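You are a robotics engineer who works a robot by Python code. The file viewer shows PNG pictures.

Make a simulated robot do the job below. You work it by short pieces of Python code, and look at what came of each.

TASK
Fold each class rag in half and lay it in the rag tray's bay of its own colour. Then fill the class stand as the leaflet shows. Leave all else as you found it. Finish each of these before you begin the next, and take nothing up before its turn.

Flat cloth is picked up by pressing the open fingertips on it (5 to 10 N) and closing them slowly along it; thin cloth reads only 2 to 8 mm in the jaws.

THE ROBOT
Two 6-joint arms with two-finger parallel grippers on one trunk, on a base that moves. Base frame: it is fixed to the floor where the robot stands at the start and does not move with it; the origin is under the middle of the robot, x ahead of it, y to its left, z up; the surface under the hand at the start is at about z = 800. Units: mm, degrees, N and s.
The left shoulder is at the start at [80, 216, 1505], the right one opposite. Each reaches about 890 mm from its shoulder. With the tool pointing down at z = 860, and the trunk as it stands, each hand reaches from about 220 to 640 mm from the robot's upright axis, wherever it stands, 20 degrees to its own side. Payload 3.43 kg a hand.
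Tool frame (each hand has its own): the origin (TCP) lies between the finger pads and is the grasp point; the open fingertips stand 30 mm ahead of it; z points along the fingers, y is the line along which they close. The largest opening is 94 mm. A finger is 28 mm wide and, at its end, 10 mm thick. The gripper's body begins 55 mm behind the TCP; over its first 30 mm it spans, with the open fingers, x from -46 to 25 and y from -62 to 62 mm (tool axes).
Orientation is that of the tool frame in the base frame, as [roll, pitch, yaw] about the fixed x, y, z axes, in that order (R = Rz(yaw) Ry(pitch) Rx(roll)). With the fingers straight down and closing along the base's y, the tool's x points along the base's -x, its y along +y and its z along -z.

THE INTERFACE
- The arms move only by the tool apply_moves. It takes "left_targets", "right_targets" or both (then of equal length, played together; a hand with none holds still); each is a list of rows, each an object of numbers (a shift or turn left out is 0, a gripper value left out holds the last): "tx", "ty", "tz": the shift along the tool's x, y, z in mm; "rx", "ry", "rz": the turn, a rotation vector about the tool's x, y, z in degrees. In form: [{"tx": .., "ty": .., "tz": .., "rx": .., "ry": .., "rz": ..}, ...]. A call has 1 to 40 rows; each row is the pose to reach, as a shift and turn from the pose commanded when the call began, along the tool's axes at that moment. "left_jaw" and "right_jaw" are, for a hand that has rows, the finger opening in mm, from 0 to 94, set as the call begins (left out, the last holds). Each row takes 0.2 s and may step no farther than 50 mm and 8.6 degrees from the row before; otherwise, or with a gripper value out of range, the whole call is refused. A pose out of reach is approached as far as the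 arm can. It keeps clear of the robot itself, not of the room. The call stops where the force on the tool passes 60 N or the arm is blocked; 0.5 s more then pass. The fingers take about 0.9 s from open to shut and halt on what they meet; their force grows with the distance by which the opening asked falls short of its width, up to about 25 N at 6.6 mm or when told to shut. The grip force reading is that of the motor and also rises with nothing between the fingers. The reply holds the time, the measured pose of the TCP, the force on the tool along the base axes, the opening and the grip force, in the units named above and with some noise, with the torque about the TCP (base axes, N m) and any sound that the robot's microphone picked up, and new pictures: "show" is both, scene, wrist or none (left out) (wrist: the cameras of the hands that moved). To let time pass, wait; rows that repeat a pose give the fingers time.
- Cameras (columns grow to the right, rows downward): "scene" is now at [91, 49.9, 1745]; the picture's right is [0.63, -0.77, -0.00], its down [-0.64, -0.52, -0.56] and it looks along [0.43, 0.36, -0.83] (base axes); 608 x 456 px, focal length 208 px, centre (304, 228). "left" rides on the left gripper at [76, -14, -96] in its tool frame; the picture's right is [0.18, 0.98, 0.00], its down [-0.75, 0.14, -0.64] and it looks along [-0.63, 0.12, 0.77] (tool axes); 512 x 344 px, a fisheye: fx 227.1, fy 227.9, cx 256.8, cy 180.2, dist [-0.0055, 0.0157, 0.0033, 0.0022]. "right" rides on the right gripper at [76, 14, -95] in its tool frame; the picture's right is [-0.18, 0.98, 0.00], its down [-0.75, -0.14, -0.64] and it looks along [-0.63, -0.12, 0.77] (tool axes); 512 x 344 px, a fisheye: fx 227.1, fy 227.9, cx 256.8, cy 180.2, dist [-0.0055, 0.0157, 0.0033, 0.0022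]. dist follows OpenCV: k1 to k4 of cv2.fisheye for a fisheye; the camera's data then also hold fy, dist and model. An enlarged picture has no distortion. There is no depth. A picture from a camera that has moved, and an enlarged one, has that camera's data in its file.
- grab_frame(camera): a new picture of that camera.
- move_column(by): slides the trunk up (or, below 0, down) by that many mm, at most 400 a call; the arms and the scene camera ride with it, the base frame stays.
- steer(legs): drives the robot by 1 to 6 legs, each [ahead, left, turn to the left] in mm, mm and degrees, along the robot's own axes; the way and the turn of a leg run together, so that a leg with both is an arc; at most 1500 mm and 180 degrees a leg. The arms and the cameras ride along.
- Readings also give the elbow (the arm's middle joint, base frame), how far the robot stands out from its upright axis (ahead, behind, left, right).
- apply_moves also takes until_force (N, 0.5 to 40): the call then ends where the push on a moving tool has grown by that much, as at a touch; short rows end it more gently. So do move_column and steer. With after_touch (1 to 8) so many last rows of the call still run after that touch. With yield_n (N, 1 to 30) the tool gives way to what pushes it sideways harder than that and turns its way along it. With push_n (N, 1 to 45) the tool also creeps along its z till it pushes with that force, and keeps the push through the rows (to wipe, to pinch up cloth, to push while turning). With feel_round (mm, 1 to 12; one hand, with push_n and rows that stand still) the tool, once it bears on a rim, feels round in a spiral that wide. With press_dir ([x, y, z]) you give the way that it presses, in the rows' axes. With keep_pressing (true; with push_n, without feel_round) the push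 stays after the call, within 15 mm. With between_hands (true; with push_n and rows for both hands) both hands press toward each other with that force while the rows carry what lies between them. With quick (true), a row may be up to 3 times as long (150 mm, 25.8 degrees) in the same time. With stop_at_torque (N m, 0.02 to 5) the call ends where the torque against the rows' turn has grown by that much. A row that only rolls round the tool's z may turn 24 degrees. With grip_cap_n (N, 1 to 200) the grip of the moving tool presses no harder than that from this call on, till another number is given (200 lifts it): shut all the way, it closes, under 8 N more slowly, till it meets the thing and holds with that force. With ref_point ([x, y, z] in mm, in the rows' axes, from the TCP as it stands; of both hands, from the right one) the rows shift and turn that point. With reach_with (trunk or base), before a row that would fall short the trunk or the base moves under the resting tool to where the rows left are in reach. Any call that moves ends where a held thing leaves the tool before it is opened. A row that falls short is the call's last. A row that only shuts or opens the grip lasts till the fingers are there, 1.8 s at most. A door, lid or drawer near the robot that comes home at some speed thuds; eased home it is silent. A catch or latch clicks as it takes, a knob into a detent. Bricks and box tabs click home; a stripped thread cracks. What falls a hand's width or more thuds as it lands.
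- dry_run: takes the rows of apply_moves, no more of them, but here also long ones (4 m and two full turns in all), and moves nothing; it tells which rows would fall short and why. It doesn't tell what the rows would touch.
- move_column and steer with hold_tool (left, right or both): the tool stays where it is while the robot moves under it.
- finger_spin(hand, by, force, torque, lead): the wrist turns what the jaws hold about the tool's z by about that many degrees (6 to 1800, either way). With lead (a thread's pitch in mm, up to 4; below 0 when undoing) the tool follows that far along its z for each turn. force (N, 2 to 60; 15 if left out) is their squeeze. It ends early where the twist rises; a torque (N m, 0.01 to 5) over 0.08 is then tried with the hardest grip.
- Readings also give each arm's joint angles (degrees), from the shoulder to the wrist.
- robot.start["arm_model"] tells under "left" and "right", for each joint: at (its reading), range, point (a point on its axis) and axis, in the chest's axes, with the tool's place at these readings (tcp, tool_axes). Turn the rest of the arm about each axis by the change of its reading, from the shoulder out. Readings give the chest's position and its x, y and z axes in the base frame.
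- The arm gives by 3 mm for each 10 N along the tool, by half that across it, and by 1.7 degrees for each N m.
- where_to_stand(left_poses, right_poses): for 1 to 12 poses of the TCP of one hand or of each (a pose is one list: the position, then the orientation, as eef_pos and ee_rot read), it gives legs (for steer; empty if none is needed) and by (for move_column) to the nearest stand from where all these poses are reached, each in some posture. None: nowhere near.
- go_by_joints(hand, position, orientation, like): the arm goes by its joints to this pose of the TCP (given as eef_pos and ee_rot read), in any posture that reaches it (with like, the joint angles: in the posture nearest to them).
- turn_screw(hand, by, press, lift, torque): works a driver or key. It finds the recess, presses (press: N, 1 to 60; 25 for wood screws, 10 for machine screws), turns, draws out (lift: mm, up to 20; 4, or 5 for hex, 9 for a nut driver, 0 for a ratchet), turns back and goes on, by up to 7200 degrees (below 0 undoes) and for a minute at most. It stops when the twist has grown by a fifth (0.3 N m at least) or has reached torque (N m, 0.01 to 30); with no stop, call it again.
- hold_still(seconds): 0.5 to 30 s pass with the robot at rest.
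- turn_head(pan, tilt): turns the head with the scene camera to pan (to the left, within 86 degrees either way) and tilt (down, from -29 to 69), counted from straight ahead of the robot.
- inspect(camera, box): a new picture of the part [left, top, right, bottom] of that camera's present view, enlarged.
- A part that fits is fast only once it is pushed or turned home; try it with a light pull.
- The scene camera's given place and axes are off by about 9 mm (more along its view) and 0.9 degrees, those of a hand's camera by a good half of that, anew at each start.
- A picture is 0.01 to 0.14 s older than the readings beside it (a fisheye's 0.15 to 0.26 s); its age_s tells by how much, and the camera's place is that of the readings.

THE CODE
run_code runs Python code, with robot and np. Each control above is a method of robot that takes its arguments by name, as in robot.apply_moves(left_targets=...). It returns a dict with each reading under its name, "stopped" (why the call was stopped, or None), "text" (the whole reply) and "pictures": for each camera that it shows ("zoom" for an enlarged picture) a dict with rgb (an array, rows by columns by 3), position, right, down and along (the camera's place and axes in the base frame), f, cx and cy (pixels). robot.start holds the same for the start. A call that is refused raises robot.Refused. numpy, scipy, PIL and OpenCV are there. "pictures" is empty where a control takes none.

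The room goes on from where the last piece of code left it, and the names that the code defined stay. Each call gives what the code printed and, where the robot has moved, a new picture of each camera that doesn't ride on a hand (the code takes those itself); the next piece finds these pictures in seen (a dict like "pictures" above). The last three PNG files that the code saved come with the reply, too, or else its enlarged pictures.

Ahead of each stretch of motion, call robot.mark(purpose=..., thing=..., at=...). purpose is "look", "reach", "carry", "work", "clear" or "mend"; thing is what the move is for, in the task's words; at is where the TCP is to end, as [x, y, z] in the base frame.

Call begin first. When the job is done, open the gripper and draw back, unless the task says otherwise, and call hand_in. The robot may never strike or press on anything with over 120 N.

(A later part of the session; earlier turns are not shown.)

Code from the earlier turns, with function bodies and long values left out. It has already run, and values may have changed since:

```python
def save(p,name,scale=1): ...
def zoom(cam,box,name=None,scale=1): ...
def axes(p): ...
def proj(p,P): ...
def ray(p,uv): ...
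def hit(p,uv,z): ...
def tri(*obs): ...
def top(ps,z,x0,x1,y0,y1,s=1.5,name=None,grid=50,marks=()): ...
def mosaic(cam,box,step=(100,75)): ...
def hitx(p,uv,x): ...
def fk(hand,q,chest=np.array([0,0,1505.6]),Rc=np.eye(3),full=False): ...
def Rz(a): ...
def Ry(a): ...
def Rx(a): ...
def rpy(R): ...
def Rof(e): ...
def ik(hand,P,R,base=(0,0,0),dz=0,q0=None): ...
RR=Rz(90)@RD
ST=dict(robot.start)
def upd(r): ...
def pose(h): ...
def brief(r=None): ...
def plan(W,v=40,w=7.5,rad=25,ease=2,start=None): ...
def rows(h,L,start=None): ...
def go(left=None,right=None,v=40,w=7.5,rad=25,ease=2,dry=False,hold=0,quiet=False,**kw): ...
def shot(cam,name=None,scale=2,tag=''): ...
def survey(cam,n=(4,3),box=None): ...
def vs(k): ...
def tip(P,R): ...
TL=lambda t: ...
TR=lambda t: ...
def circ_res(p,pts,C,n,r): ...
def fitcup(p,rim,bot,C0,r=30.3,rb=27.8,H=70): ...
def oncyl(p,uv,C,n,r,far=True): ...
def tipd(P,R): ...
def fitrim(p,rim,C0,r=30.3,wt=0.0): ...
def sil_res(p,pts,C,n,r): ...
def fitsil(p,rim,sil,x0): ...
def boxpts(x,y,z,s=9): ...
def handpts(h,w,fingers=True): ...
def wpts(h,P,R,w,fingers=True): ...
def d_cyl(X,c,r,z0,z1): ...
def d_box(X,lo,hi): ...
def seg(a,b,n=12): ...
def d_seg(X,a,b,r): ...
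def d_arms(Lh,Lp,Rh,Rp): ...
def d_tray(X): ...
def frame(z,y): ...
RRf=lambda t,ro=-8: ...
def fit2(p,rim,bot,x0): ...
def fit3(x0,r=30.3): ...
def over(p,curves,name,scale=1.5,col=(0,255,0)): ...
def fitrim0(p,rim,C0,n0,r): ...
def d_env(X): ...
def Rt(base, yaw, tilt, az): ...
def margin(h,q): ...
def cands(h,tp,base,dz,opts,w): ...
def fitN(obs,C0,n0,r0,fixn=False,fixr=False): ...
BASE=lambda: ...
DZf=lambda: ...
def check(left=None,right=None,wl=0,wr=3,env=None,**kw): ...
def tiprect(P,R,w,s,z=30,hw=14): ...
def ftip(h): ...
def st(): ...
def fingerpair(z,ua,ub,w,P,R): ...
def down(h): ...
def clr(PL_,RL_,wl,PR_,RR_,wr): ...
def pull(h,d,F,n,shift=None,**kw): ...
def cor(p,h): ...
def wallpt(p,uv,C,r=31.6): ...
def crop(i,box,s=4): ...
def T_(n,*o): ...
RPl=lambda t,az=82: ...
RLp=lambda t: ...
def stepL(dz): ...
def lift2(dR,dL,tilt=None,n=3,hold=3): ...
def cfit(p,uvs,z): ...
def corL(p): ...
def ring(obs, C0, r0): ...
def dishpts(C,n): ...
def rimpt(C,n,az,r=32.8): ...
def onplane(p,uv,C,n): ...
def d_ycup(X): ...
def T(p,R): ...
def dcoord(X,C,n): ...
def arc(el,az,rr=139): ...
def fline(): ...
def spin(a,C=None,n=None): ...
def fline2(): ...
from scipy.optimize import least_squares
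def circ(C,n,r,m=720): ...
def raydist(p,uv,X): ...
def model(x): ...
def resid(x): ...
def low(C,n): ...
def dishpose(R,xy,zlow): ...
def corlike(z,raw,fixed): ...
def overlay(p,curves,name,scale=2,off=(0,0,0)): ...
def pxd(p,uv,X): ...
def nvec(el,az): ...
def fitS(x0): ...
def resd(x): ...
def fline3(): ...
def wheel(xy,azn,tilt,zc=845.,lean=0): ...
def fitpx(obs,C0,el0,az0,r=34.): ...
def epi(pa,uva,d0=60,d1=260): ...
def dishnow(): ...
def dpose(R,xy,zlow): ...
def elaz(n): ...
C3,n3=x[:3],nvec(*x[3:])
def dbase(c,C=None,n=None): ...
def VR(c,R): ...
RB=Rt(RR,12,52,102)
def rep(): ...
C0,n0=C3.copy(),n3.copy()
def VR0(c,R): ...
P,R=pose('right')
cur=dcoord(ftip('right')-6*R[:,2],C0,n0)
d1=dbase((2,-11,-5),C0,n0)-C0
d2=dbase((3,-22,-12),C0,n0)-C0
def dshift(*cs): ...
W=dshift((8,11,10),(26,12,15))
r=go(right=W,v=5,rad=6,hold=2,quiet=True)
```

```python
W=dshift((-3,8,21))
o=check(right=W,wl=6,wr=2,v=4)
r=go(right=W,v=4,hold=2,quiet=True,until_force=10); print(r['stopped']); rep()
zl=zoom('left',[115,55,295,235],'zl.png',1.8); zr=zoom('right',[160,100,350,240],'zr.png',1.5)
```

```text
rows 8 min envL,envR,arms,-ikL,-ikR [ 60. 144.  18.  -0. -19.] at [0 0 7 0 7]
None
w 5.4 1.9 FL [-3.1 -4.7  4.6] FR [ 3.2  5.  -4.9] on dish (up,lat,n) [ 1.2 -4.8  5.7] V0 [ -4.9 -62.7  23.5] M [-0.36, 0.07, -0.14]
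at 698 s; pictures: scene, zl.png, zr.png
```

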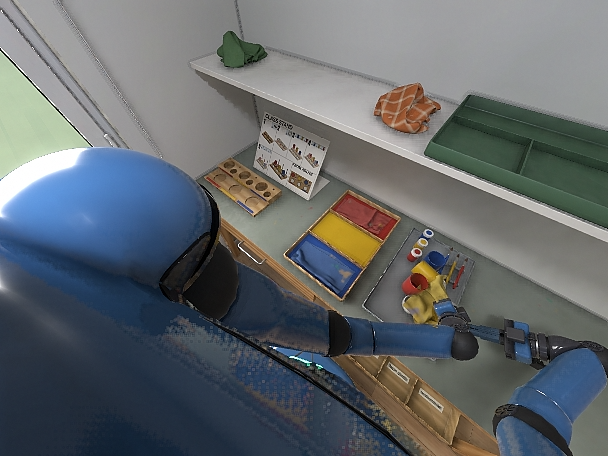

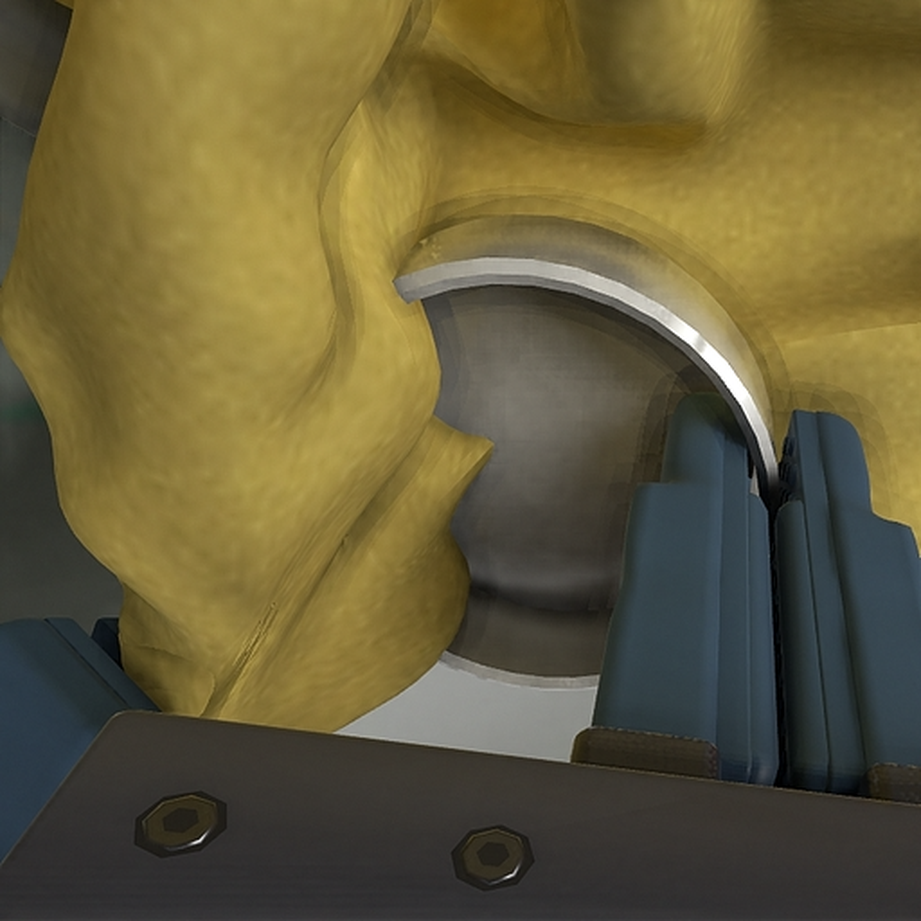

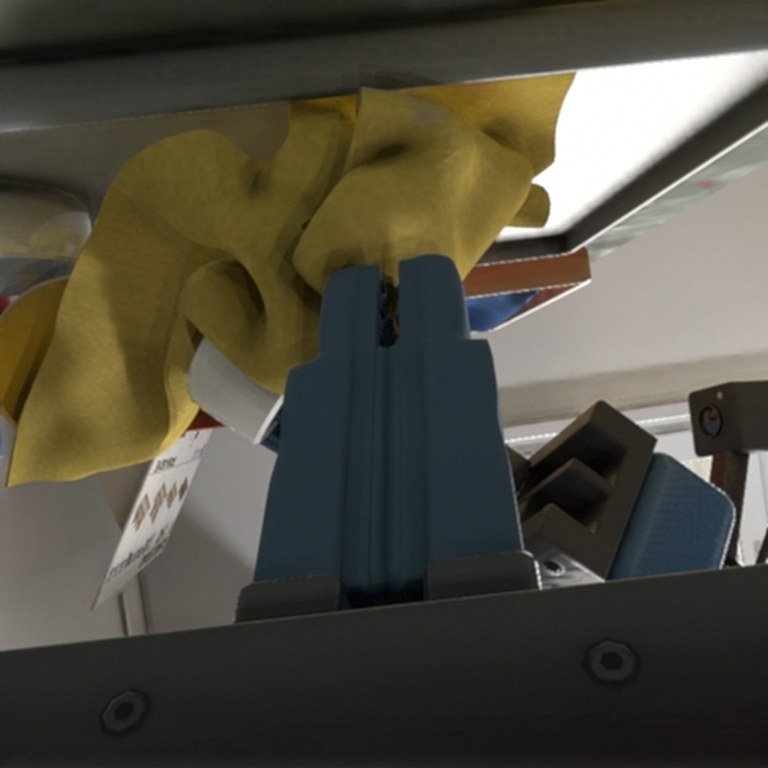

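```python
print(r['text'][-700:]); print(ST['right_joint angles'],[j['range'] for j in robot.start['arm_model']['right']['joints']] if 'joints' in robot.start['arm_model']['right'] else robot.start['arm_model']['right'].keys())
print(robot.dry_run(right_targets=[{}])['text'])
P,R=pose('right'); V=ftip('right')-6*R[:,2]; C,n=dishnow()
for Rr in (Rt(RR,0,44,90),Rt(RR,0,50,90),Rt(RR,-10,52,85),Rt(RR,10,42,100),Rt(RR,20,42,100)):
    Vn=V+dbase((-3,8,21),C,n)-C
    print(clr(*pose('left'),6,*T(Vn+6*Rr[:,2],Rr),2), ik('right',*T(Vn+6*Rr[:,2],Rr),base=BASE(),dz=DZf(),q0=np.array(ST['right_joint angles']))[0].round())
```

```text
: [4.2, 4.9, -4.7]
right_ft_torque: [-0.18, -0.01, -0.16]
right_gripper_width: 1.9
right_grip_force: 24.9
right_joint angles: [26.1, 31.7, 0.0, 53.0, 43.1, -114.8, -120.1]
right_elbow: [279.3, -462.0, 1080.9]
right hand out of reach, approached as far as the arm can: row 2 (row 2: joint 5 at its end (1 is at the shoulder); short by 3.0 mm and 0.0 degrees)
right joints allow a turn about the tool's z of: [290.0, -50.0]
trunk travel left (down, up): [-705.0, 135.0]
robot x, y, heading: [2.0, -144.3, 0.1]
stands out: [615.0, 332.0, 324.0, 510.0]
chest position: [0.2, -149.4, 1371.8]
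chest axes: [[1.0, 0.0012, -0.0003], [-0.0012, 1.0, 0.0002], [0.0003, -0.0002, 1.0]]
head pan, tilt: [39.3, 55.8]
[26.1, 31.7, 0.0, 53.0, 43.1, -114.8, -120.1] dict_keys(['at', 'range', 'point', 'axis', 'slides', 'tcp', 'tool_axes'])
every row is in reach
{'ik': (0, 0), 'elbow': (64, 79), 'env': (60, 157), 'arms': 16, 'zmin': (854, 874)} [  26.   19.    0.   79.   43. -114. -104.]
{'ik': (0, 0), 'elbow': (64, 74), 'env': (60, 158), 'arms': 17, 'zmin': (854, 873)} [  28.   21.    0.   74.   48. -114. -105.]
{'ik': (0, 0), 'elbow': (64, 76), 'env': (60, 159), 'arms': 16, 'zmin': (854, 872)} [  29.   19.    0.   76.   51. -112.  -97.]
{'ik': (0, 14), 'elbow': (64, 72), 'env': (60, 156), 'arms': 17, 'zmin': (854, 874)} [  24.   23.    0.   72.   39. -115. -112.]
{'ik': (0, 14), 'elbow': (64, 72), 'env': (60, 156), 'arms': 19, 'zmin': (854, 873)} [  24.   23.    0.   72.   39. -115. -122.]
at 698 s; pictures: scene
```

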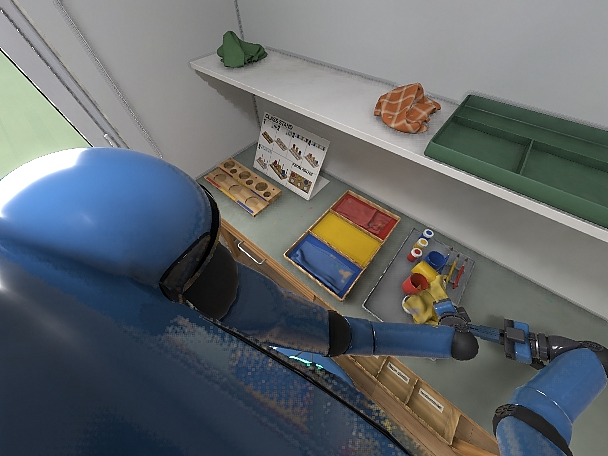

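```python
RB=Rt(RR,-8,50,84)
def dmove(cs,Rn=None):
    P,R=pose('right'); V=ftip('right')-6*R[:,2]; C,n=dishnow(); Rn=R if Rn is None else Rn
    return [T(V+dbase(c,C,n)-C+6*Rn[:,2],Rn) for c in cs]
W=dmove([(-1,3,3)],RB)+dmove([(-3,7,20)],RB)
o=check(right=W,wl=6,wr=2,v=5,w=5,rad=3)
assert o[:,4].min()>-1 and o[:,2].min()>12
r=go(right=W,v=5,w=5,rad=3,hold=2,quiet=True,until_force=10); print(r['stopped'],[l for l in r['text'].split('\n') if 'reach' in l]); rep()
zl=zoom('left',[115,55,295,235],'zl.png',1.8); zr=zoom('right',[160,100,350,240],'zr.png',1.5)
```

```text
rows 10 min envL,envR,arms,-ikL,-ikR [ 60. 144.  17.  -0.  -0.] at [0 0 9 0 5]
None []
w 6.0 1.9 FL [-8.  -4.3  7.5] FR [ 8.1  4.  -7.9] on dish (up,lat,n) [ 0.  -4.  11.2] V0 [ -7.3 -56.1  39.4] M [-0.48, 0.16, -0.4]
at 701 s; pictures: scene, zl.png, zr.png
```

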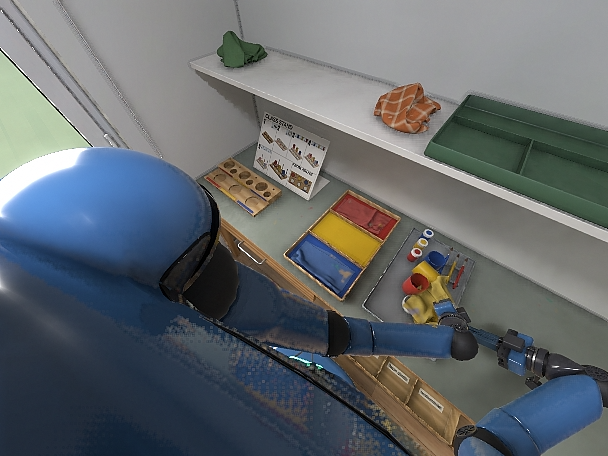

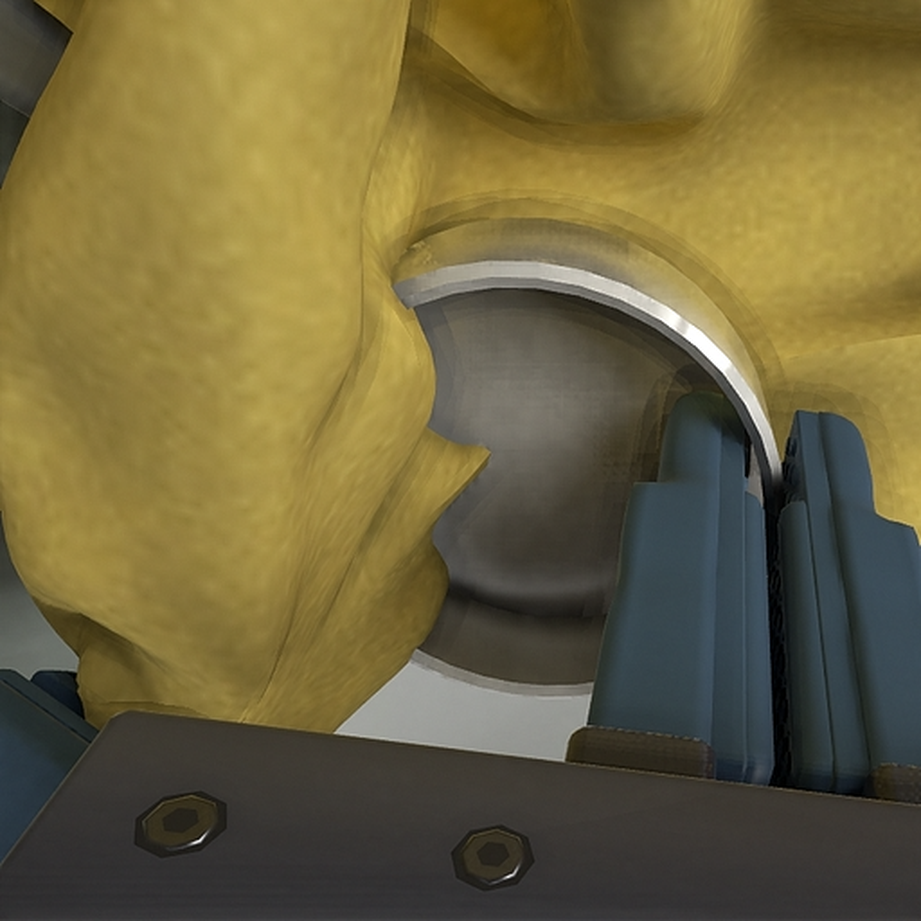

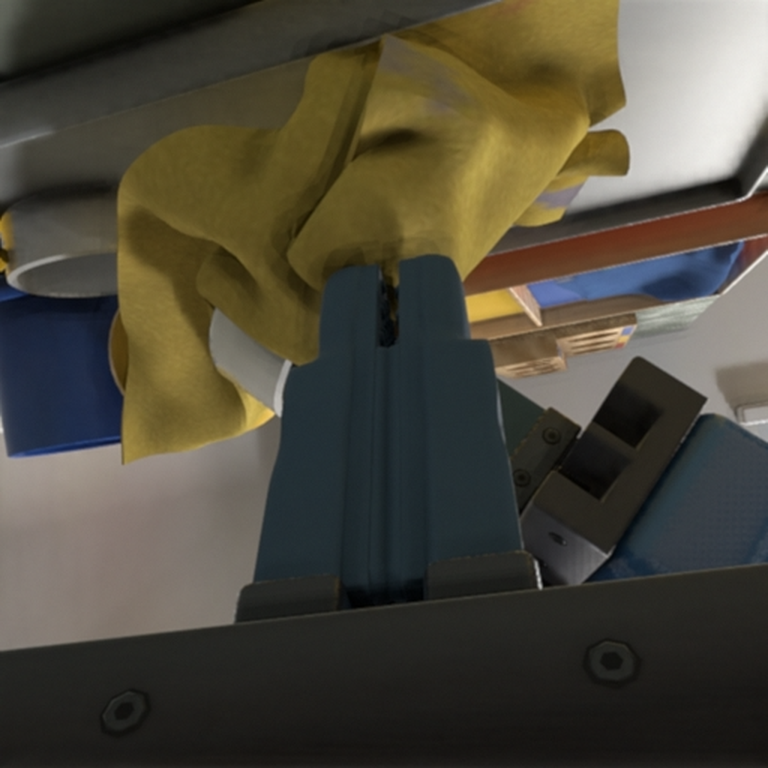

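```python
W=dmove([(0,-12,-2),(0,-25,-8)])
o=check(right=W,wl=6,wr=2,v=4,rad=5)
assert o[:,4].min()>-1 and o[:,2].min()>12
r=go(right=W,v=4,rad=5,hold=2,quiet=True); print(r['stopped'],[l for l in r['text'].split('\n') if 'reach' in l]); rep()
zl=zoom('left',[115,55,295,235],'zl.png',1.8); zr=zoom('right',[160,100,350,240],'zr.png',1.5)
```

```text
rows 9 min envL,envR,arms,-ikL,-ikR [ 62. 157.  19.  -0.  -0.] at [0 0 0 0 6]
None []
w 6.2 1.9 FL [ -7.  -15.5   7.4] FR [ 7.  15.9 -7.7] on dish (up,lat,n) [  0.6 -15.7  10.4] V0 [ -8.1 -72.7  30.6] M [-0.69, 0.16, -0.24]
at 704 s; pictures: scene, zl.png, zr.png
```

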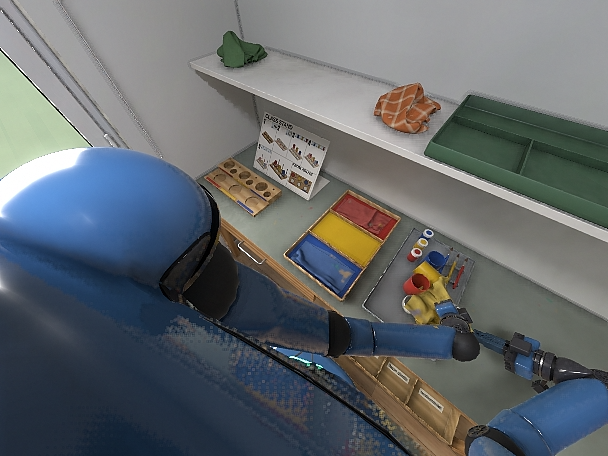

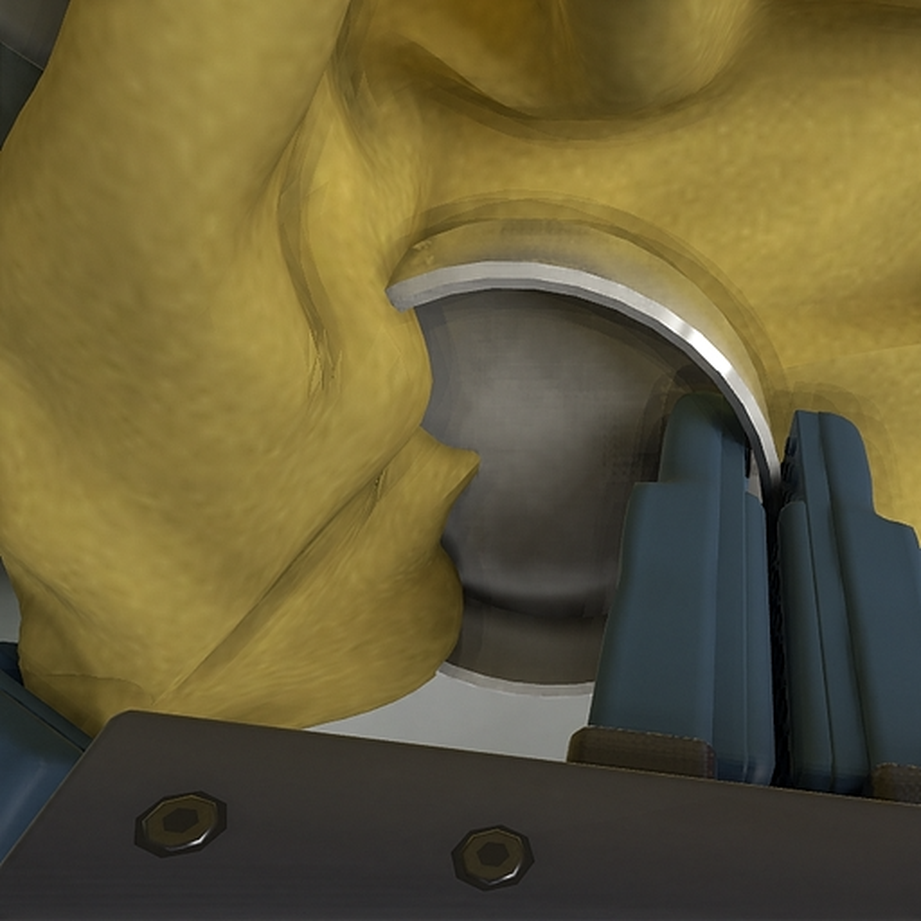

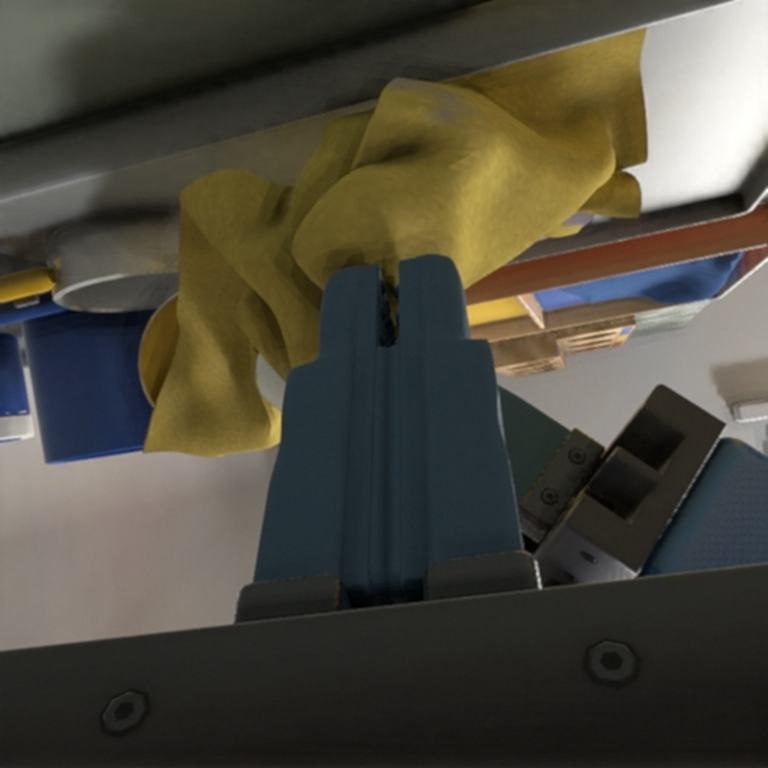

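```python
D=[((-3.5,-0.8,1.05),(-0.09,0.07,-0.16)),((-8.6,-3.2,2.85),(-0.22,0.19,-0.46)),((-5.3,-10.35,0.9),(-0.24,0.11,-0.26)),((-2.9,-5.05,4.6),(-0.34,0.11,-0.1)),((-3.15,-4.85,4.75),(-0.36,0.07,-0.14)),((-8.05,-4.15,7.7),(-0.48,0.16,-0.4)),((-7,-15.7,7.55),(-0.69,0.16,-0.24))]
P,R=pose('left'); C,n=dishnow()
for useoff in(0,1):
    s=least_squares(lambda x:np.r_[np.concatenate([np.cross(x[:3]/1000,f)+x[3:]*useoff-np.array(m) for f,m in D]),1e-3*x[3:]],np.zeros(6))
    print(dcoord(P+s.x[:3],C,n),s.x[3:].round(2),np.abs(s.fun).max().round(3)); print(s.fun[:-3].reshape(-1,3).round(2))
A=P+s.x[:3]
zlc=cor(zl,'left'); print('anchor px',np.array(proj(zlc,A))*1.8)
PR,RR_=pose('right'); FR=np.array(ST['right_mean force']); MR=np.array(ST['right_ft_torque']); p0=PR+np.cross(FR,MR)/(FR@FR)*1000; f=FR/np.linalg.norm(FR)
print([ (RR_.T@(p0+f*t-PR)).round(0) for t in(0,10,20,30,40)]); print([dcoord(p0+f*t,C,n) for t in(20,30,40,50,60,70,80)])
```

```text
[ -3.1 -27.6  12.6] [0. 0. 0.] 0.041
[[ 0. -0. -0.]
 [ 0. -0.  0.]
 [ 0. -0.  0.]
 [ 0. -0. -0.]
 [ 0.  0.  0.]
 [-0.  0. -0.]
 [ 0.  0. -0.]]
[ -1.9 -27.6  13. ] [-0.  0.  0.] 0.042
[[ 0.  0. -0.]
 [-0. -0.  0.]
 [ 0. -0.  0.]
 [-0. -0. -0.]
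 [ 0.  0.  0.]
 [-0.  0. -0.]
 [ 0.  0. -0.]]
anchor px [344.9 609.3]
[array([-7., 11.,  1.]), array([-9.,  8., 11.]), array([-12.,   5.,  20.]), array([-14.,   3.,  29.]), array([-17.,   0.,  38.])]
[array([ -2.5, -67.7,  42. ]), array([ -2.9, -59.3,  36.5]), array([ -3.3, -51. ,  31. ]), array([ -3.6, -42.6,  25.5]), array([ -4. , -34.3,  20. ]), array([ -4.4, -26. ,  14.5]), array([ -4.8, -17.6,   9. ])]
at 704 s; pictures: none, as the robot has not moved
```

```python
cur=np.array((-1.5,-71.8,43.3))
W=dmove([np.array(c)-cur for c in [(-18,-54,41),(-38,-39,33),(-49,-22,30)]])
o=check(right=W,wl=6,wr=2,v=6,rad=10)
print(o.round())
```

```text
rows 14 min envL,envR,arms,-ikL,-ikR [ 65. 138.  15.  -0.  -0.] at [ 0 13 13  0  5]
[[ 65. 160.  36.  -0.  -0.]
 [ 65. 159.  35.  -0.  -0.]
 [ 65. 157.  33.  -0.  -0.]
 [ 65. 156.  32.  -0.  -0.]
 [ 65. 155.  32.  -0.  -0.]
 [ 65. 154.  32.  -0.  -0.]
 [ 65. 153.  32.  -0.  -0.]
 [ 65. 153.  33.  -0.  -0.]
 [ 65. 152.  34.  -0.  -0.]
 [ 65. 149.  30.  -0.  -0.]
 [ 65. 146.  25.  -0.  -0.]
 [ 65. 142.  20.  -0.  -0.]
 [ 65. 139.  17.  -0.  -0.]
 [ 65. 138.  15.  -0.  -0.]]
at 704 s; pictures: none, as the robot has not moved
```

```python
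r=go(right=W,v=6,rad=10,hold=2,quiet=True); print(r['stopped'],[l for l in r['text'].split('\n') if 'reach' in l]); rep()
def anchor():
    C,n=dishnow(); P,R=pose('right'); V=P+R@np.array([-14,0,29.]); F=(np.array(ST['right_mean force'])-np.array(ST['left_mean force']))/2; f=F/np.linalg.norm(F)
    FL=-F; PL_=pose('left')[0]; p0=PL_+np.cross(FL,np.array(ST['left_ft_torque']))/(FL@FL)*1000
    print('V0t',dcoord(V,C,n),'|F|',np.linalg.norm(F).round(1),'at 33:',dcoord(V+33*f,C,n),'at 64:',dcoord(V+64*f,C,n),'by left torque:',dcoord(p0+f*((V+33*f-p0)@f),C,n))
anchor()
zl=zoom('left',[115,55,295,235],'zl.png',1.8); zr=zoom('right',[160,100,350,240],'zr.png',1.5)
```

```text
None []
w 5.6 2.0 FL [-3.3 -0.  -1.5] FR [ 4.1 -0.   0.6] on dish (up,lat,n) [-3.3  0.2  1.9] V0 [-50.3 -33.1  26.1] M [0.06, 0.11, -0.12]
V0t [-43.1 -20.6  29.6] |F| 3.8 at 33: [-14.7 -22.1  12.8] at 64: [ 12.  -23.5  -2.9] by left torque: [-17.5  -8.6   7. ]
at 708 s; pictures: scene, zl.png, zr.png
```

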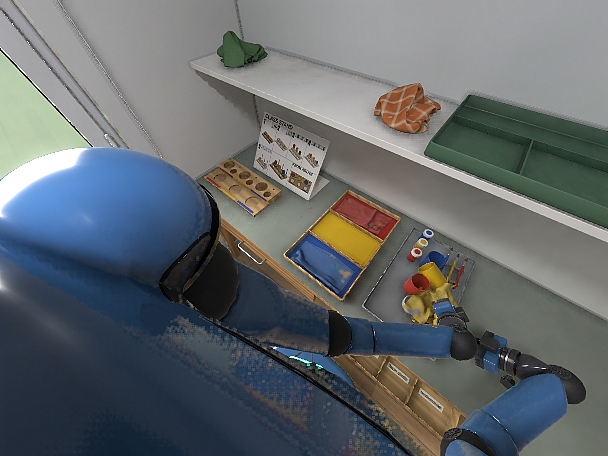

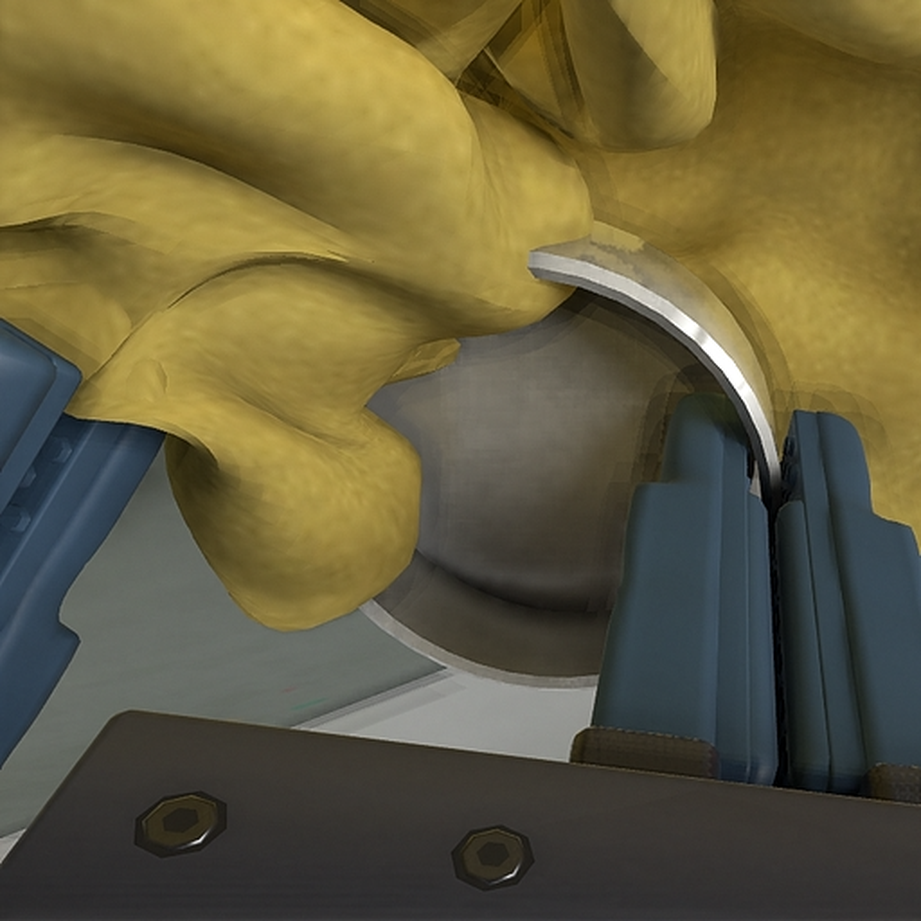

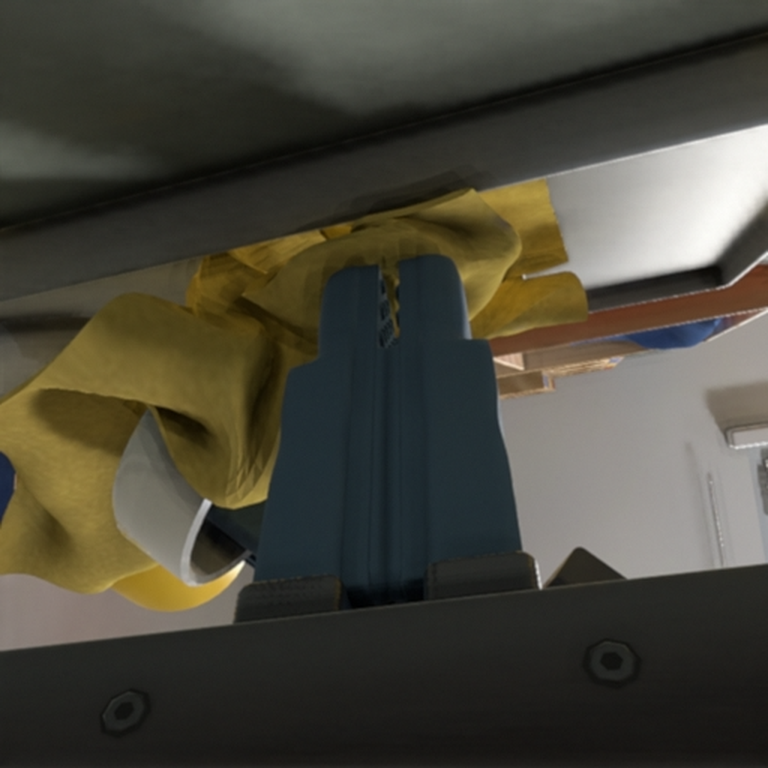

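```python
zlc=cor(zl,'left'); zrc=cor(zr,'right'); C,n=dishnow()
for uv in [(580,290),(520,330),(458,345),(400,378),(365,410),(420,460),(415,550)]:
    print('floor',uv,dcoord(onplane(zlc,np.array(uv)/1.8,C-17.6*n,n),C,n))
for uv in [(530,265),(360,605)]: print('rim',uv,dcoord(onplane(zlc,np.array(uv)/1.8,C,n),C,n))
for a,b in [((285,630),(232,505))]:
    X,e=tri((zlc,np.array(a)/1.8),(zrc,np.array(b)/1.5)); print(X.round(0),np.round(e,1),dcoord(X,C,n))
overlay(zlc,[(circ(C,n,34,60),'red'),(circ(C-17.6*n,n,31.6,60),'blue'),([dbase((-15,-22,z)) for z in range(-20,30,5)],'lime')],'a.png',1.8)
overlay(zrc,[(circ(C,n,34,60),'red'),(circ(C-20*n,n,34,60),'blue')],'b.png',1.5)
```

```text
floor (580, 290) [-20.8  16.6 -17.6]
floor (520, 330) [-19.6   5.8 -17.6]
floor (458, 345) [-21.5  -3.6 -17.6]
floor (400, 378) [-21.  -14.4 -17.6]
floor (365, 410) [-19.2 -22.5 -17.6]
floor (420, 460) [ -8.8 -20.2 -17.6]
floor (415, 550) [  4.5 -31.5 -17.6]
rim (530, 265) [-29.7  17.8   0. ]
rim (360, 605) [  1.8 -34.    0. ]
[ 528. -391.  866.] [0. 0.] [ -6.6 -33.2  16.4]
at 708 s; pictures: a.png, b.png
```

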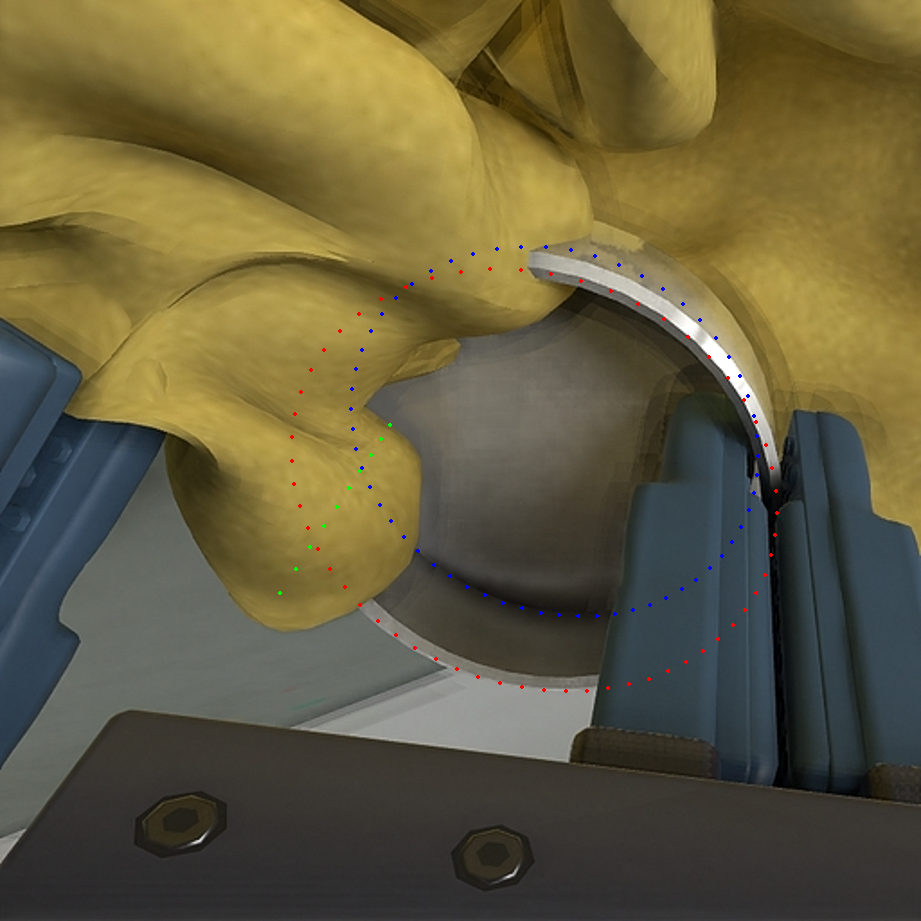

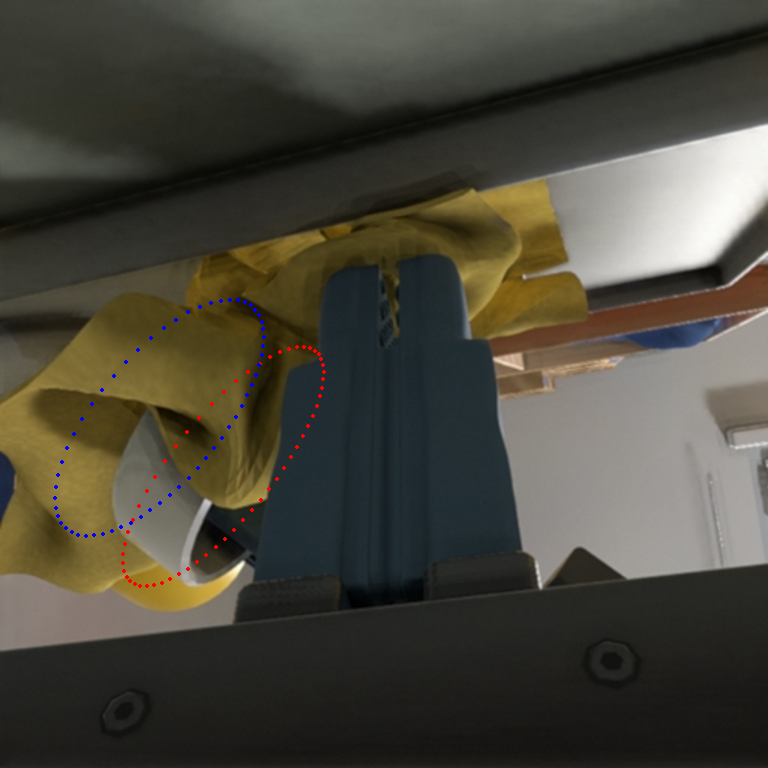

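```python
ul=np.array([(531,254),(580,255),(640,284),(700,327),(750,390),(778,470),(361,607),(400,640),(450,670),(520,687),(590,686)])/1.8
ur=np.array([(204,500),(190,530),(181,562),(186,582),(205,584),(232,570)])/1.5
x,e=fitpx([(zlc,ul),(zrc,ur)],C+11*n,43,185); C3,n3=x[:3],nvec(*x[3:]); print(x.round(1),e.round(1),low(C3,n3).round(1))
P,R=pose('left'); cT=R.T@(C3-P); nT=R.T@n3; print(cT.round(1),nT.round(2),'base centre',(C3-20*n3).round(0))
C,n=dishnow(); anchor()
for uv in [(580,290),(520,330),(458,345),(400,378),(365,410),(420,460),(415,550)]:
    print('floor',uv,dcoord(onplane(zlc,np.array(uv)/1.8,C-17.6*n,n),C,n))
print(dcoord(np.array([528,-391,866.]),C,n))
overlay(zlc,[(circ(C,n,34,60),'red'),(circ(C-17.6*n,n,31.6,60),'blue')],'a.png',1.8)
overlay(zrc,[(circ(C,n,34,60),'red'),(circ(C-20*n,n,34,60),'blue')],'b.png',1.5)
```

```text
[ 529.4 -353.2  862.6   47.6  190.7] 5.1 [ 517.9 -354.8  824.9]
[  6.3 -30.2   7.8] [-0.1 -0.  -1. ] base centre [ 543. -351.  848.]
V0t [-39.7 -19.6  16.8] |F| 3.8 at 33: [-10.6 -25.4   2.4] at 64: [ 16.8 -30.9 -11.1] by left torque: [-11.6 -12.4  -4.9]
floor (580, 290) [-14.6  16.5 -17.6]
floor (520, 330) [-14.2   6.4 -17.6]
floor (458, 345) [-16.6  -2.1 -17.6]
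floor (400, 378) [-17.  -12.5 -17.6]
floor (365, 410) [-15.8 -20.5 -17.6]
floor (420, 460) [ -6.1 -19.6 -17.6]
floor (415, 550) [  5.9 -32.8 -17.6]
[ -3.9 -36.9   8.2]
at 708 s; pictures: a.png, b.png
```

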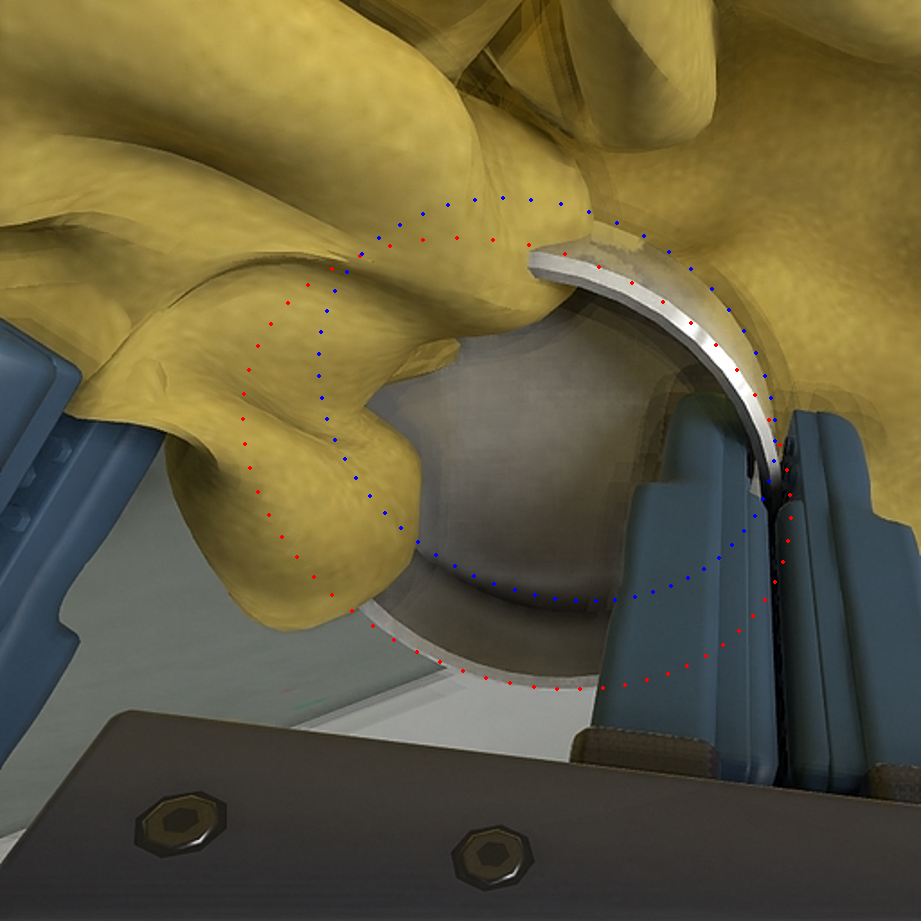

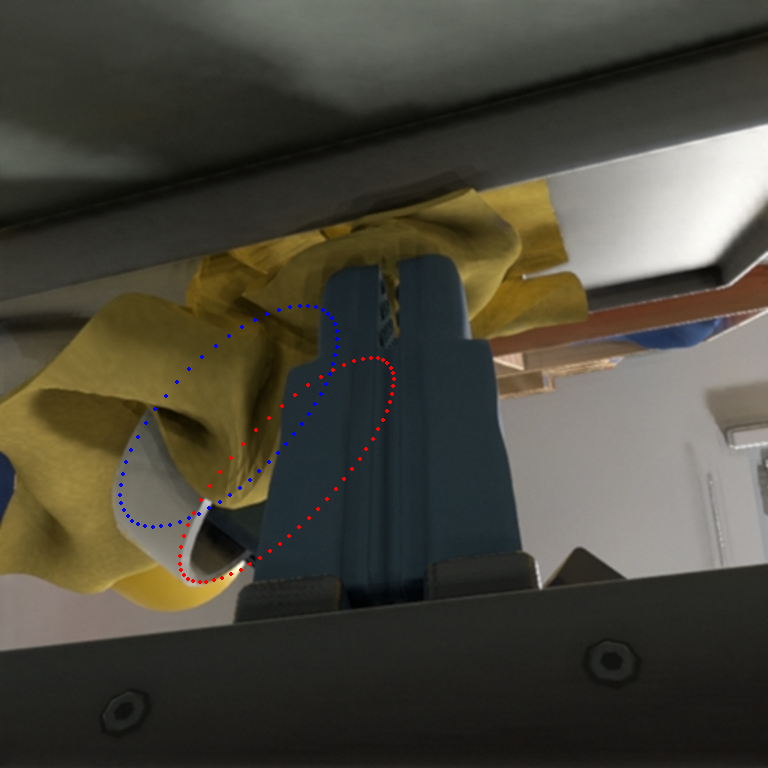

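```python
cT=np.array([2,-30,12.]); nT=np.array([-0.04,0,-1.]); nT/=np.linalg.norm(nT); anchor()
W=dmove([(6,-7,13),(6,-20,17)])
o=check(right=W,wl=6,wr=2,v=5,rad=6)
assert o[:,4].min()>-1 and o[:,2].min()>10
r=go(right=W,v=5,rad=6,hold=2,quiet=True,until_force=11); print(r['stopped'],[l for l in r['text'].split('\n') if 'reach' in l]); rep(); anchor()
zl=zoom('left',[115,55,295,235],'zl.png',1.8); zr=zoom('right',[160,100,350,240],'zr.png',1.5)
```

```text
V0t [-41.2 -20.9  21. ] |F| 3.8 at 33: [-12.4 -23.7   5.2] at 64: [ 14.7 -26.3  -9.7] by left torque: [-14.6 -10.3  -1.2]
rows 8 min envL,envR,arms,-ikL,-ikR [ 57. 142.  25.  -0.  -0.] at [0 0 0 0 3]
None []
w 5.9 2.5 FL [-10.2  -4.7   1.7] FR [10.2  4.8 -2.7] on dish (up,lat,n) [-6.  -4.   8.9] V0 [-41.8 -50.8  27.8] M [-0.24, 0.35, -0.34]
V0t [-34.6 -38.3  31.3] |F| 11.4 at 33: [-17.4 -26.7   5.7] at 64: [ -1.2 -15.8 -18.4] by left torque: [-19.6 -18.6   7.9]
at 711 s; pictures: scene, zl.png, zr.png
```

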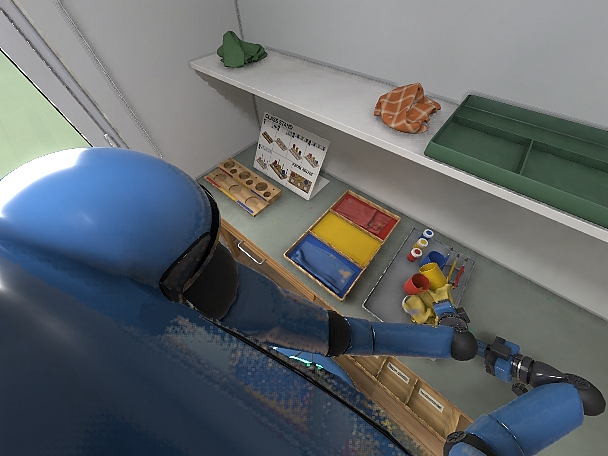

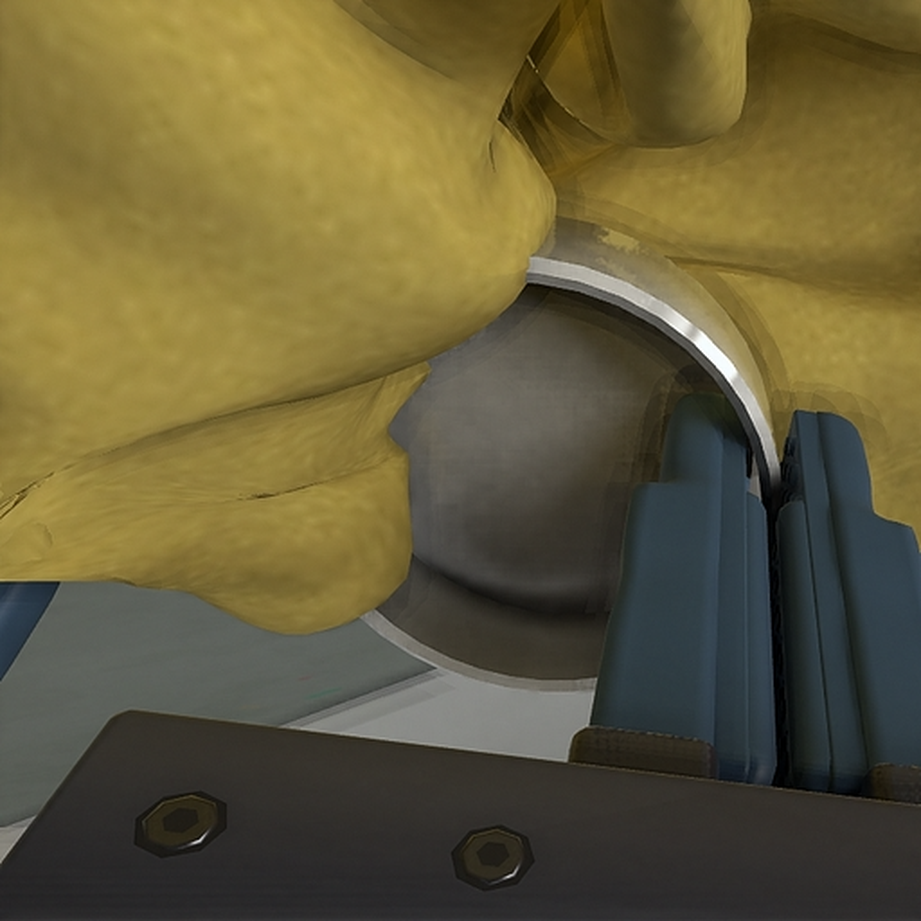

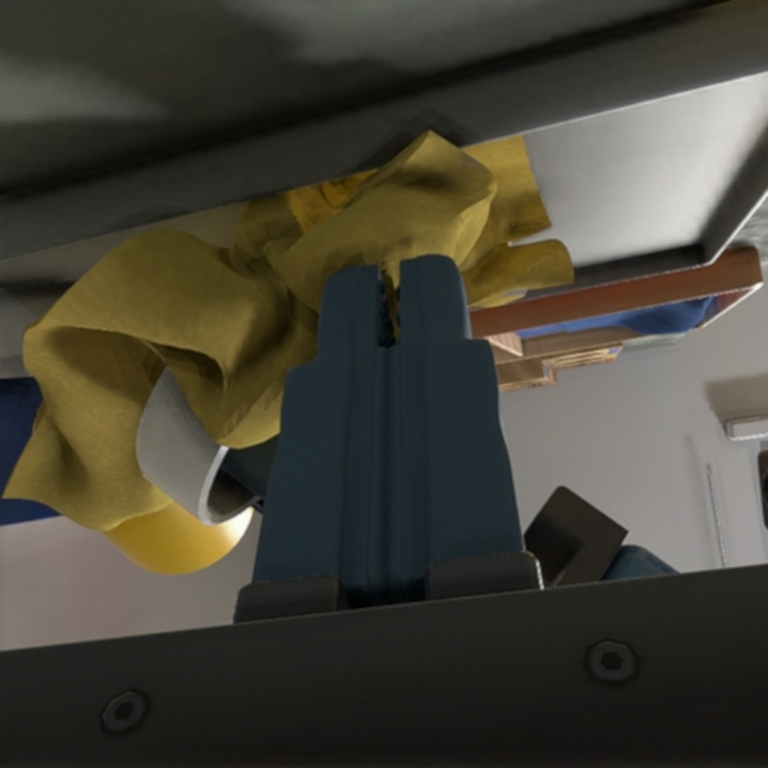

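```python
W=dmove([(3,-15,-6),(3,-28,-20)])
o=check(right=W,wl=6,wr=2,v=5,rad=8)
assert o[:,4].min()>-1 and o[:,2].min()>10
r=go(right=W,v=5,rad=8,hold=2,quiet=True); print(r['stopped'],[l for l in r['text'].split('\n') if 'reach' in l]); rep(); anchor()
zl=zoom('left',[115,55,295,235],'zl.png',1.8); zr=zoom('right',[160,100,350,240],'zr.png',1.5); ps=zoom('scene',[390,240,490,335],'s.png',1.5)
```

```text
rows 9 min envL,envR,arms,-ikL,-ikR [ 62. 159.  35.  -0.  -0.] at [0 8 0 0 4]
None []
w 5.5 2.3 FL [ -7.1 -12.5  -1.7] FR [ 7.1 12.7  1.3] on dish (up,lat,n) [ -6.8 -12.    4.6] V0 [-37.3 -75.9  10.1] M [-0.27, 0.2, -0.17]
V0t [-30.  -63.5  13.7] |F| 14.5 at 33: [-14.7 -36.2   3.3] at 64: [ -0.3 -10.5  -6.4] by left torque: [-18.2 -32.6   7.4]
at 714 s; pictures: scene, zl.png, zr.png, s.png
```

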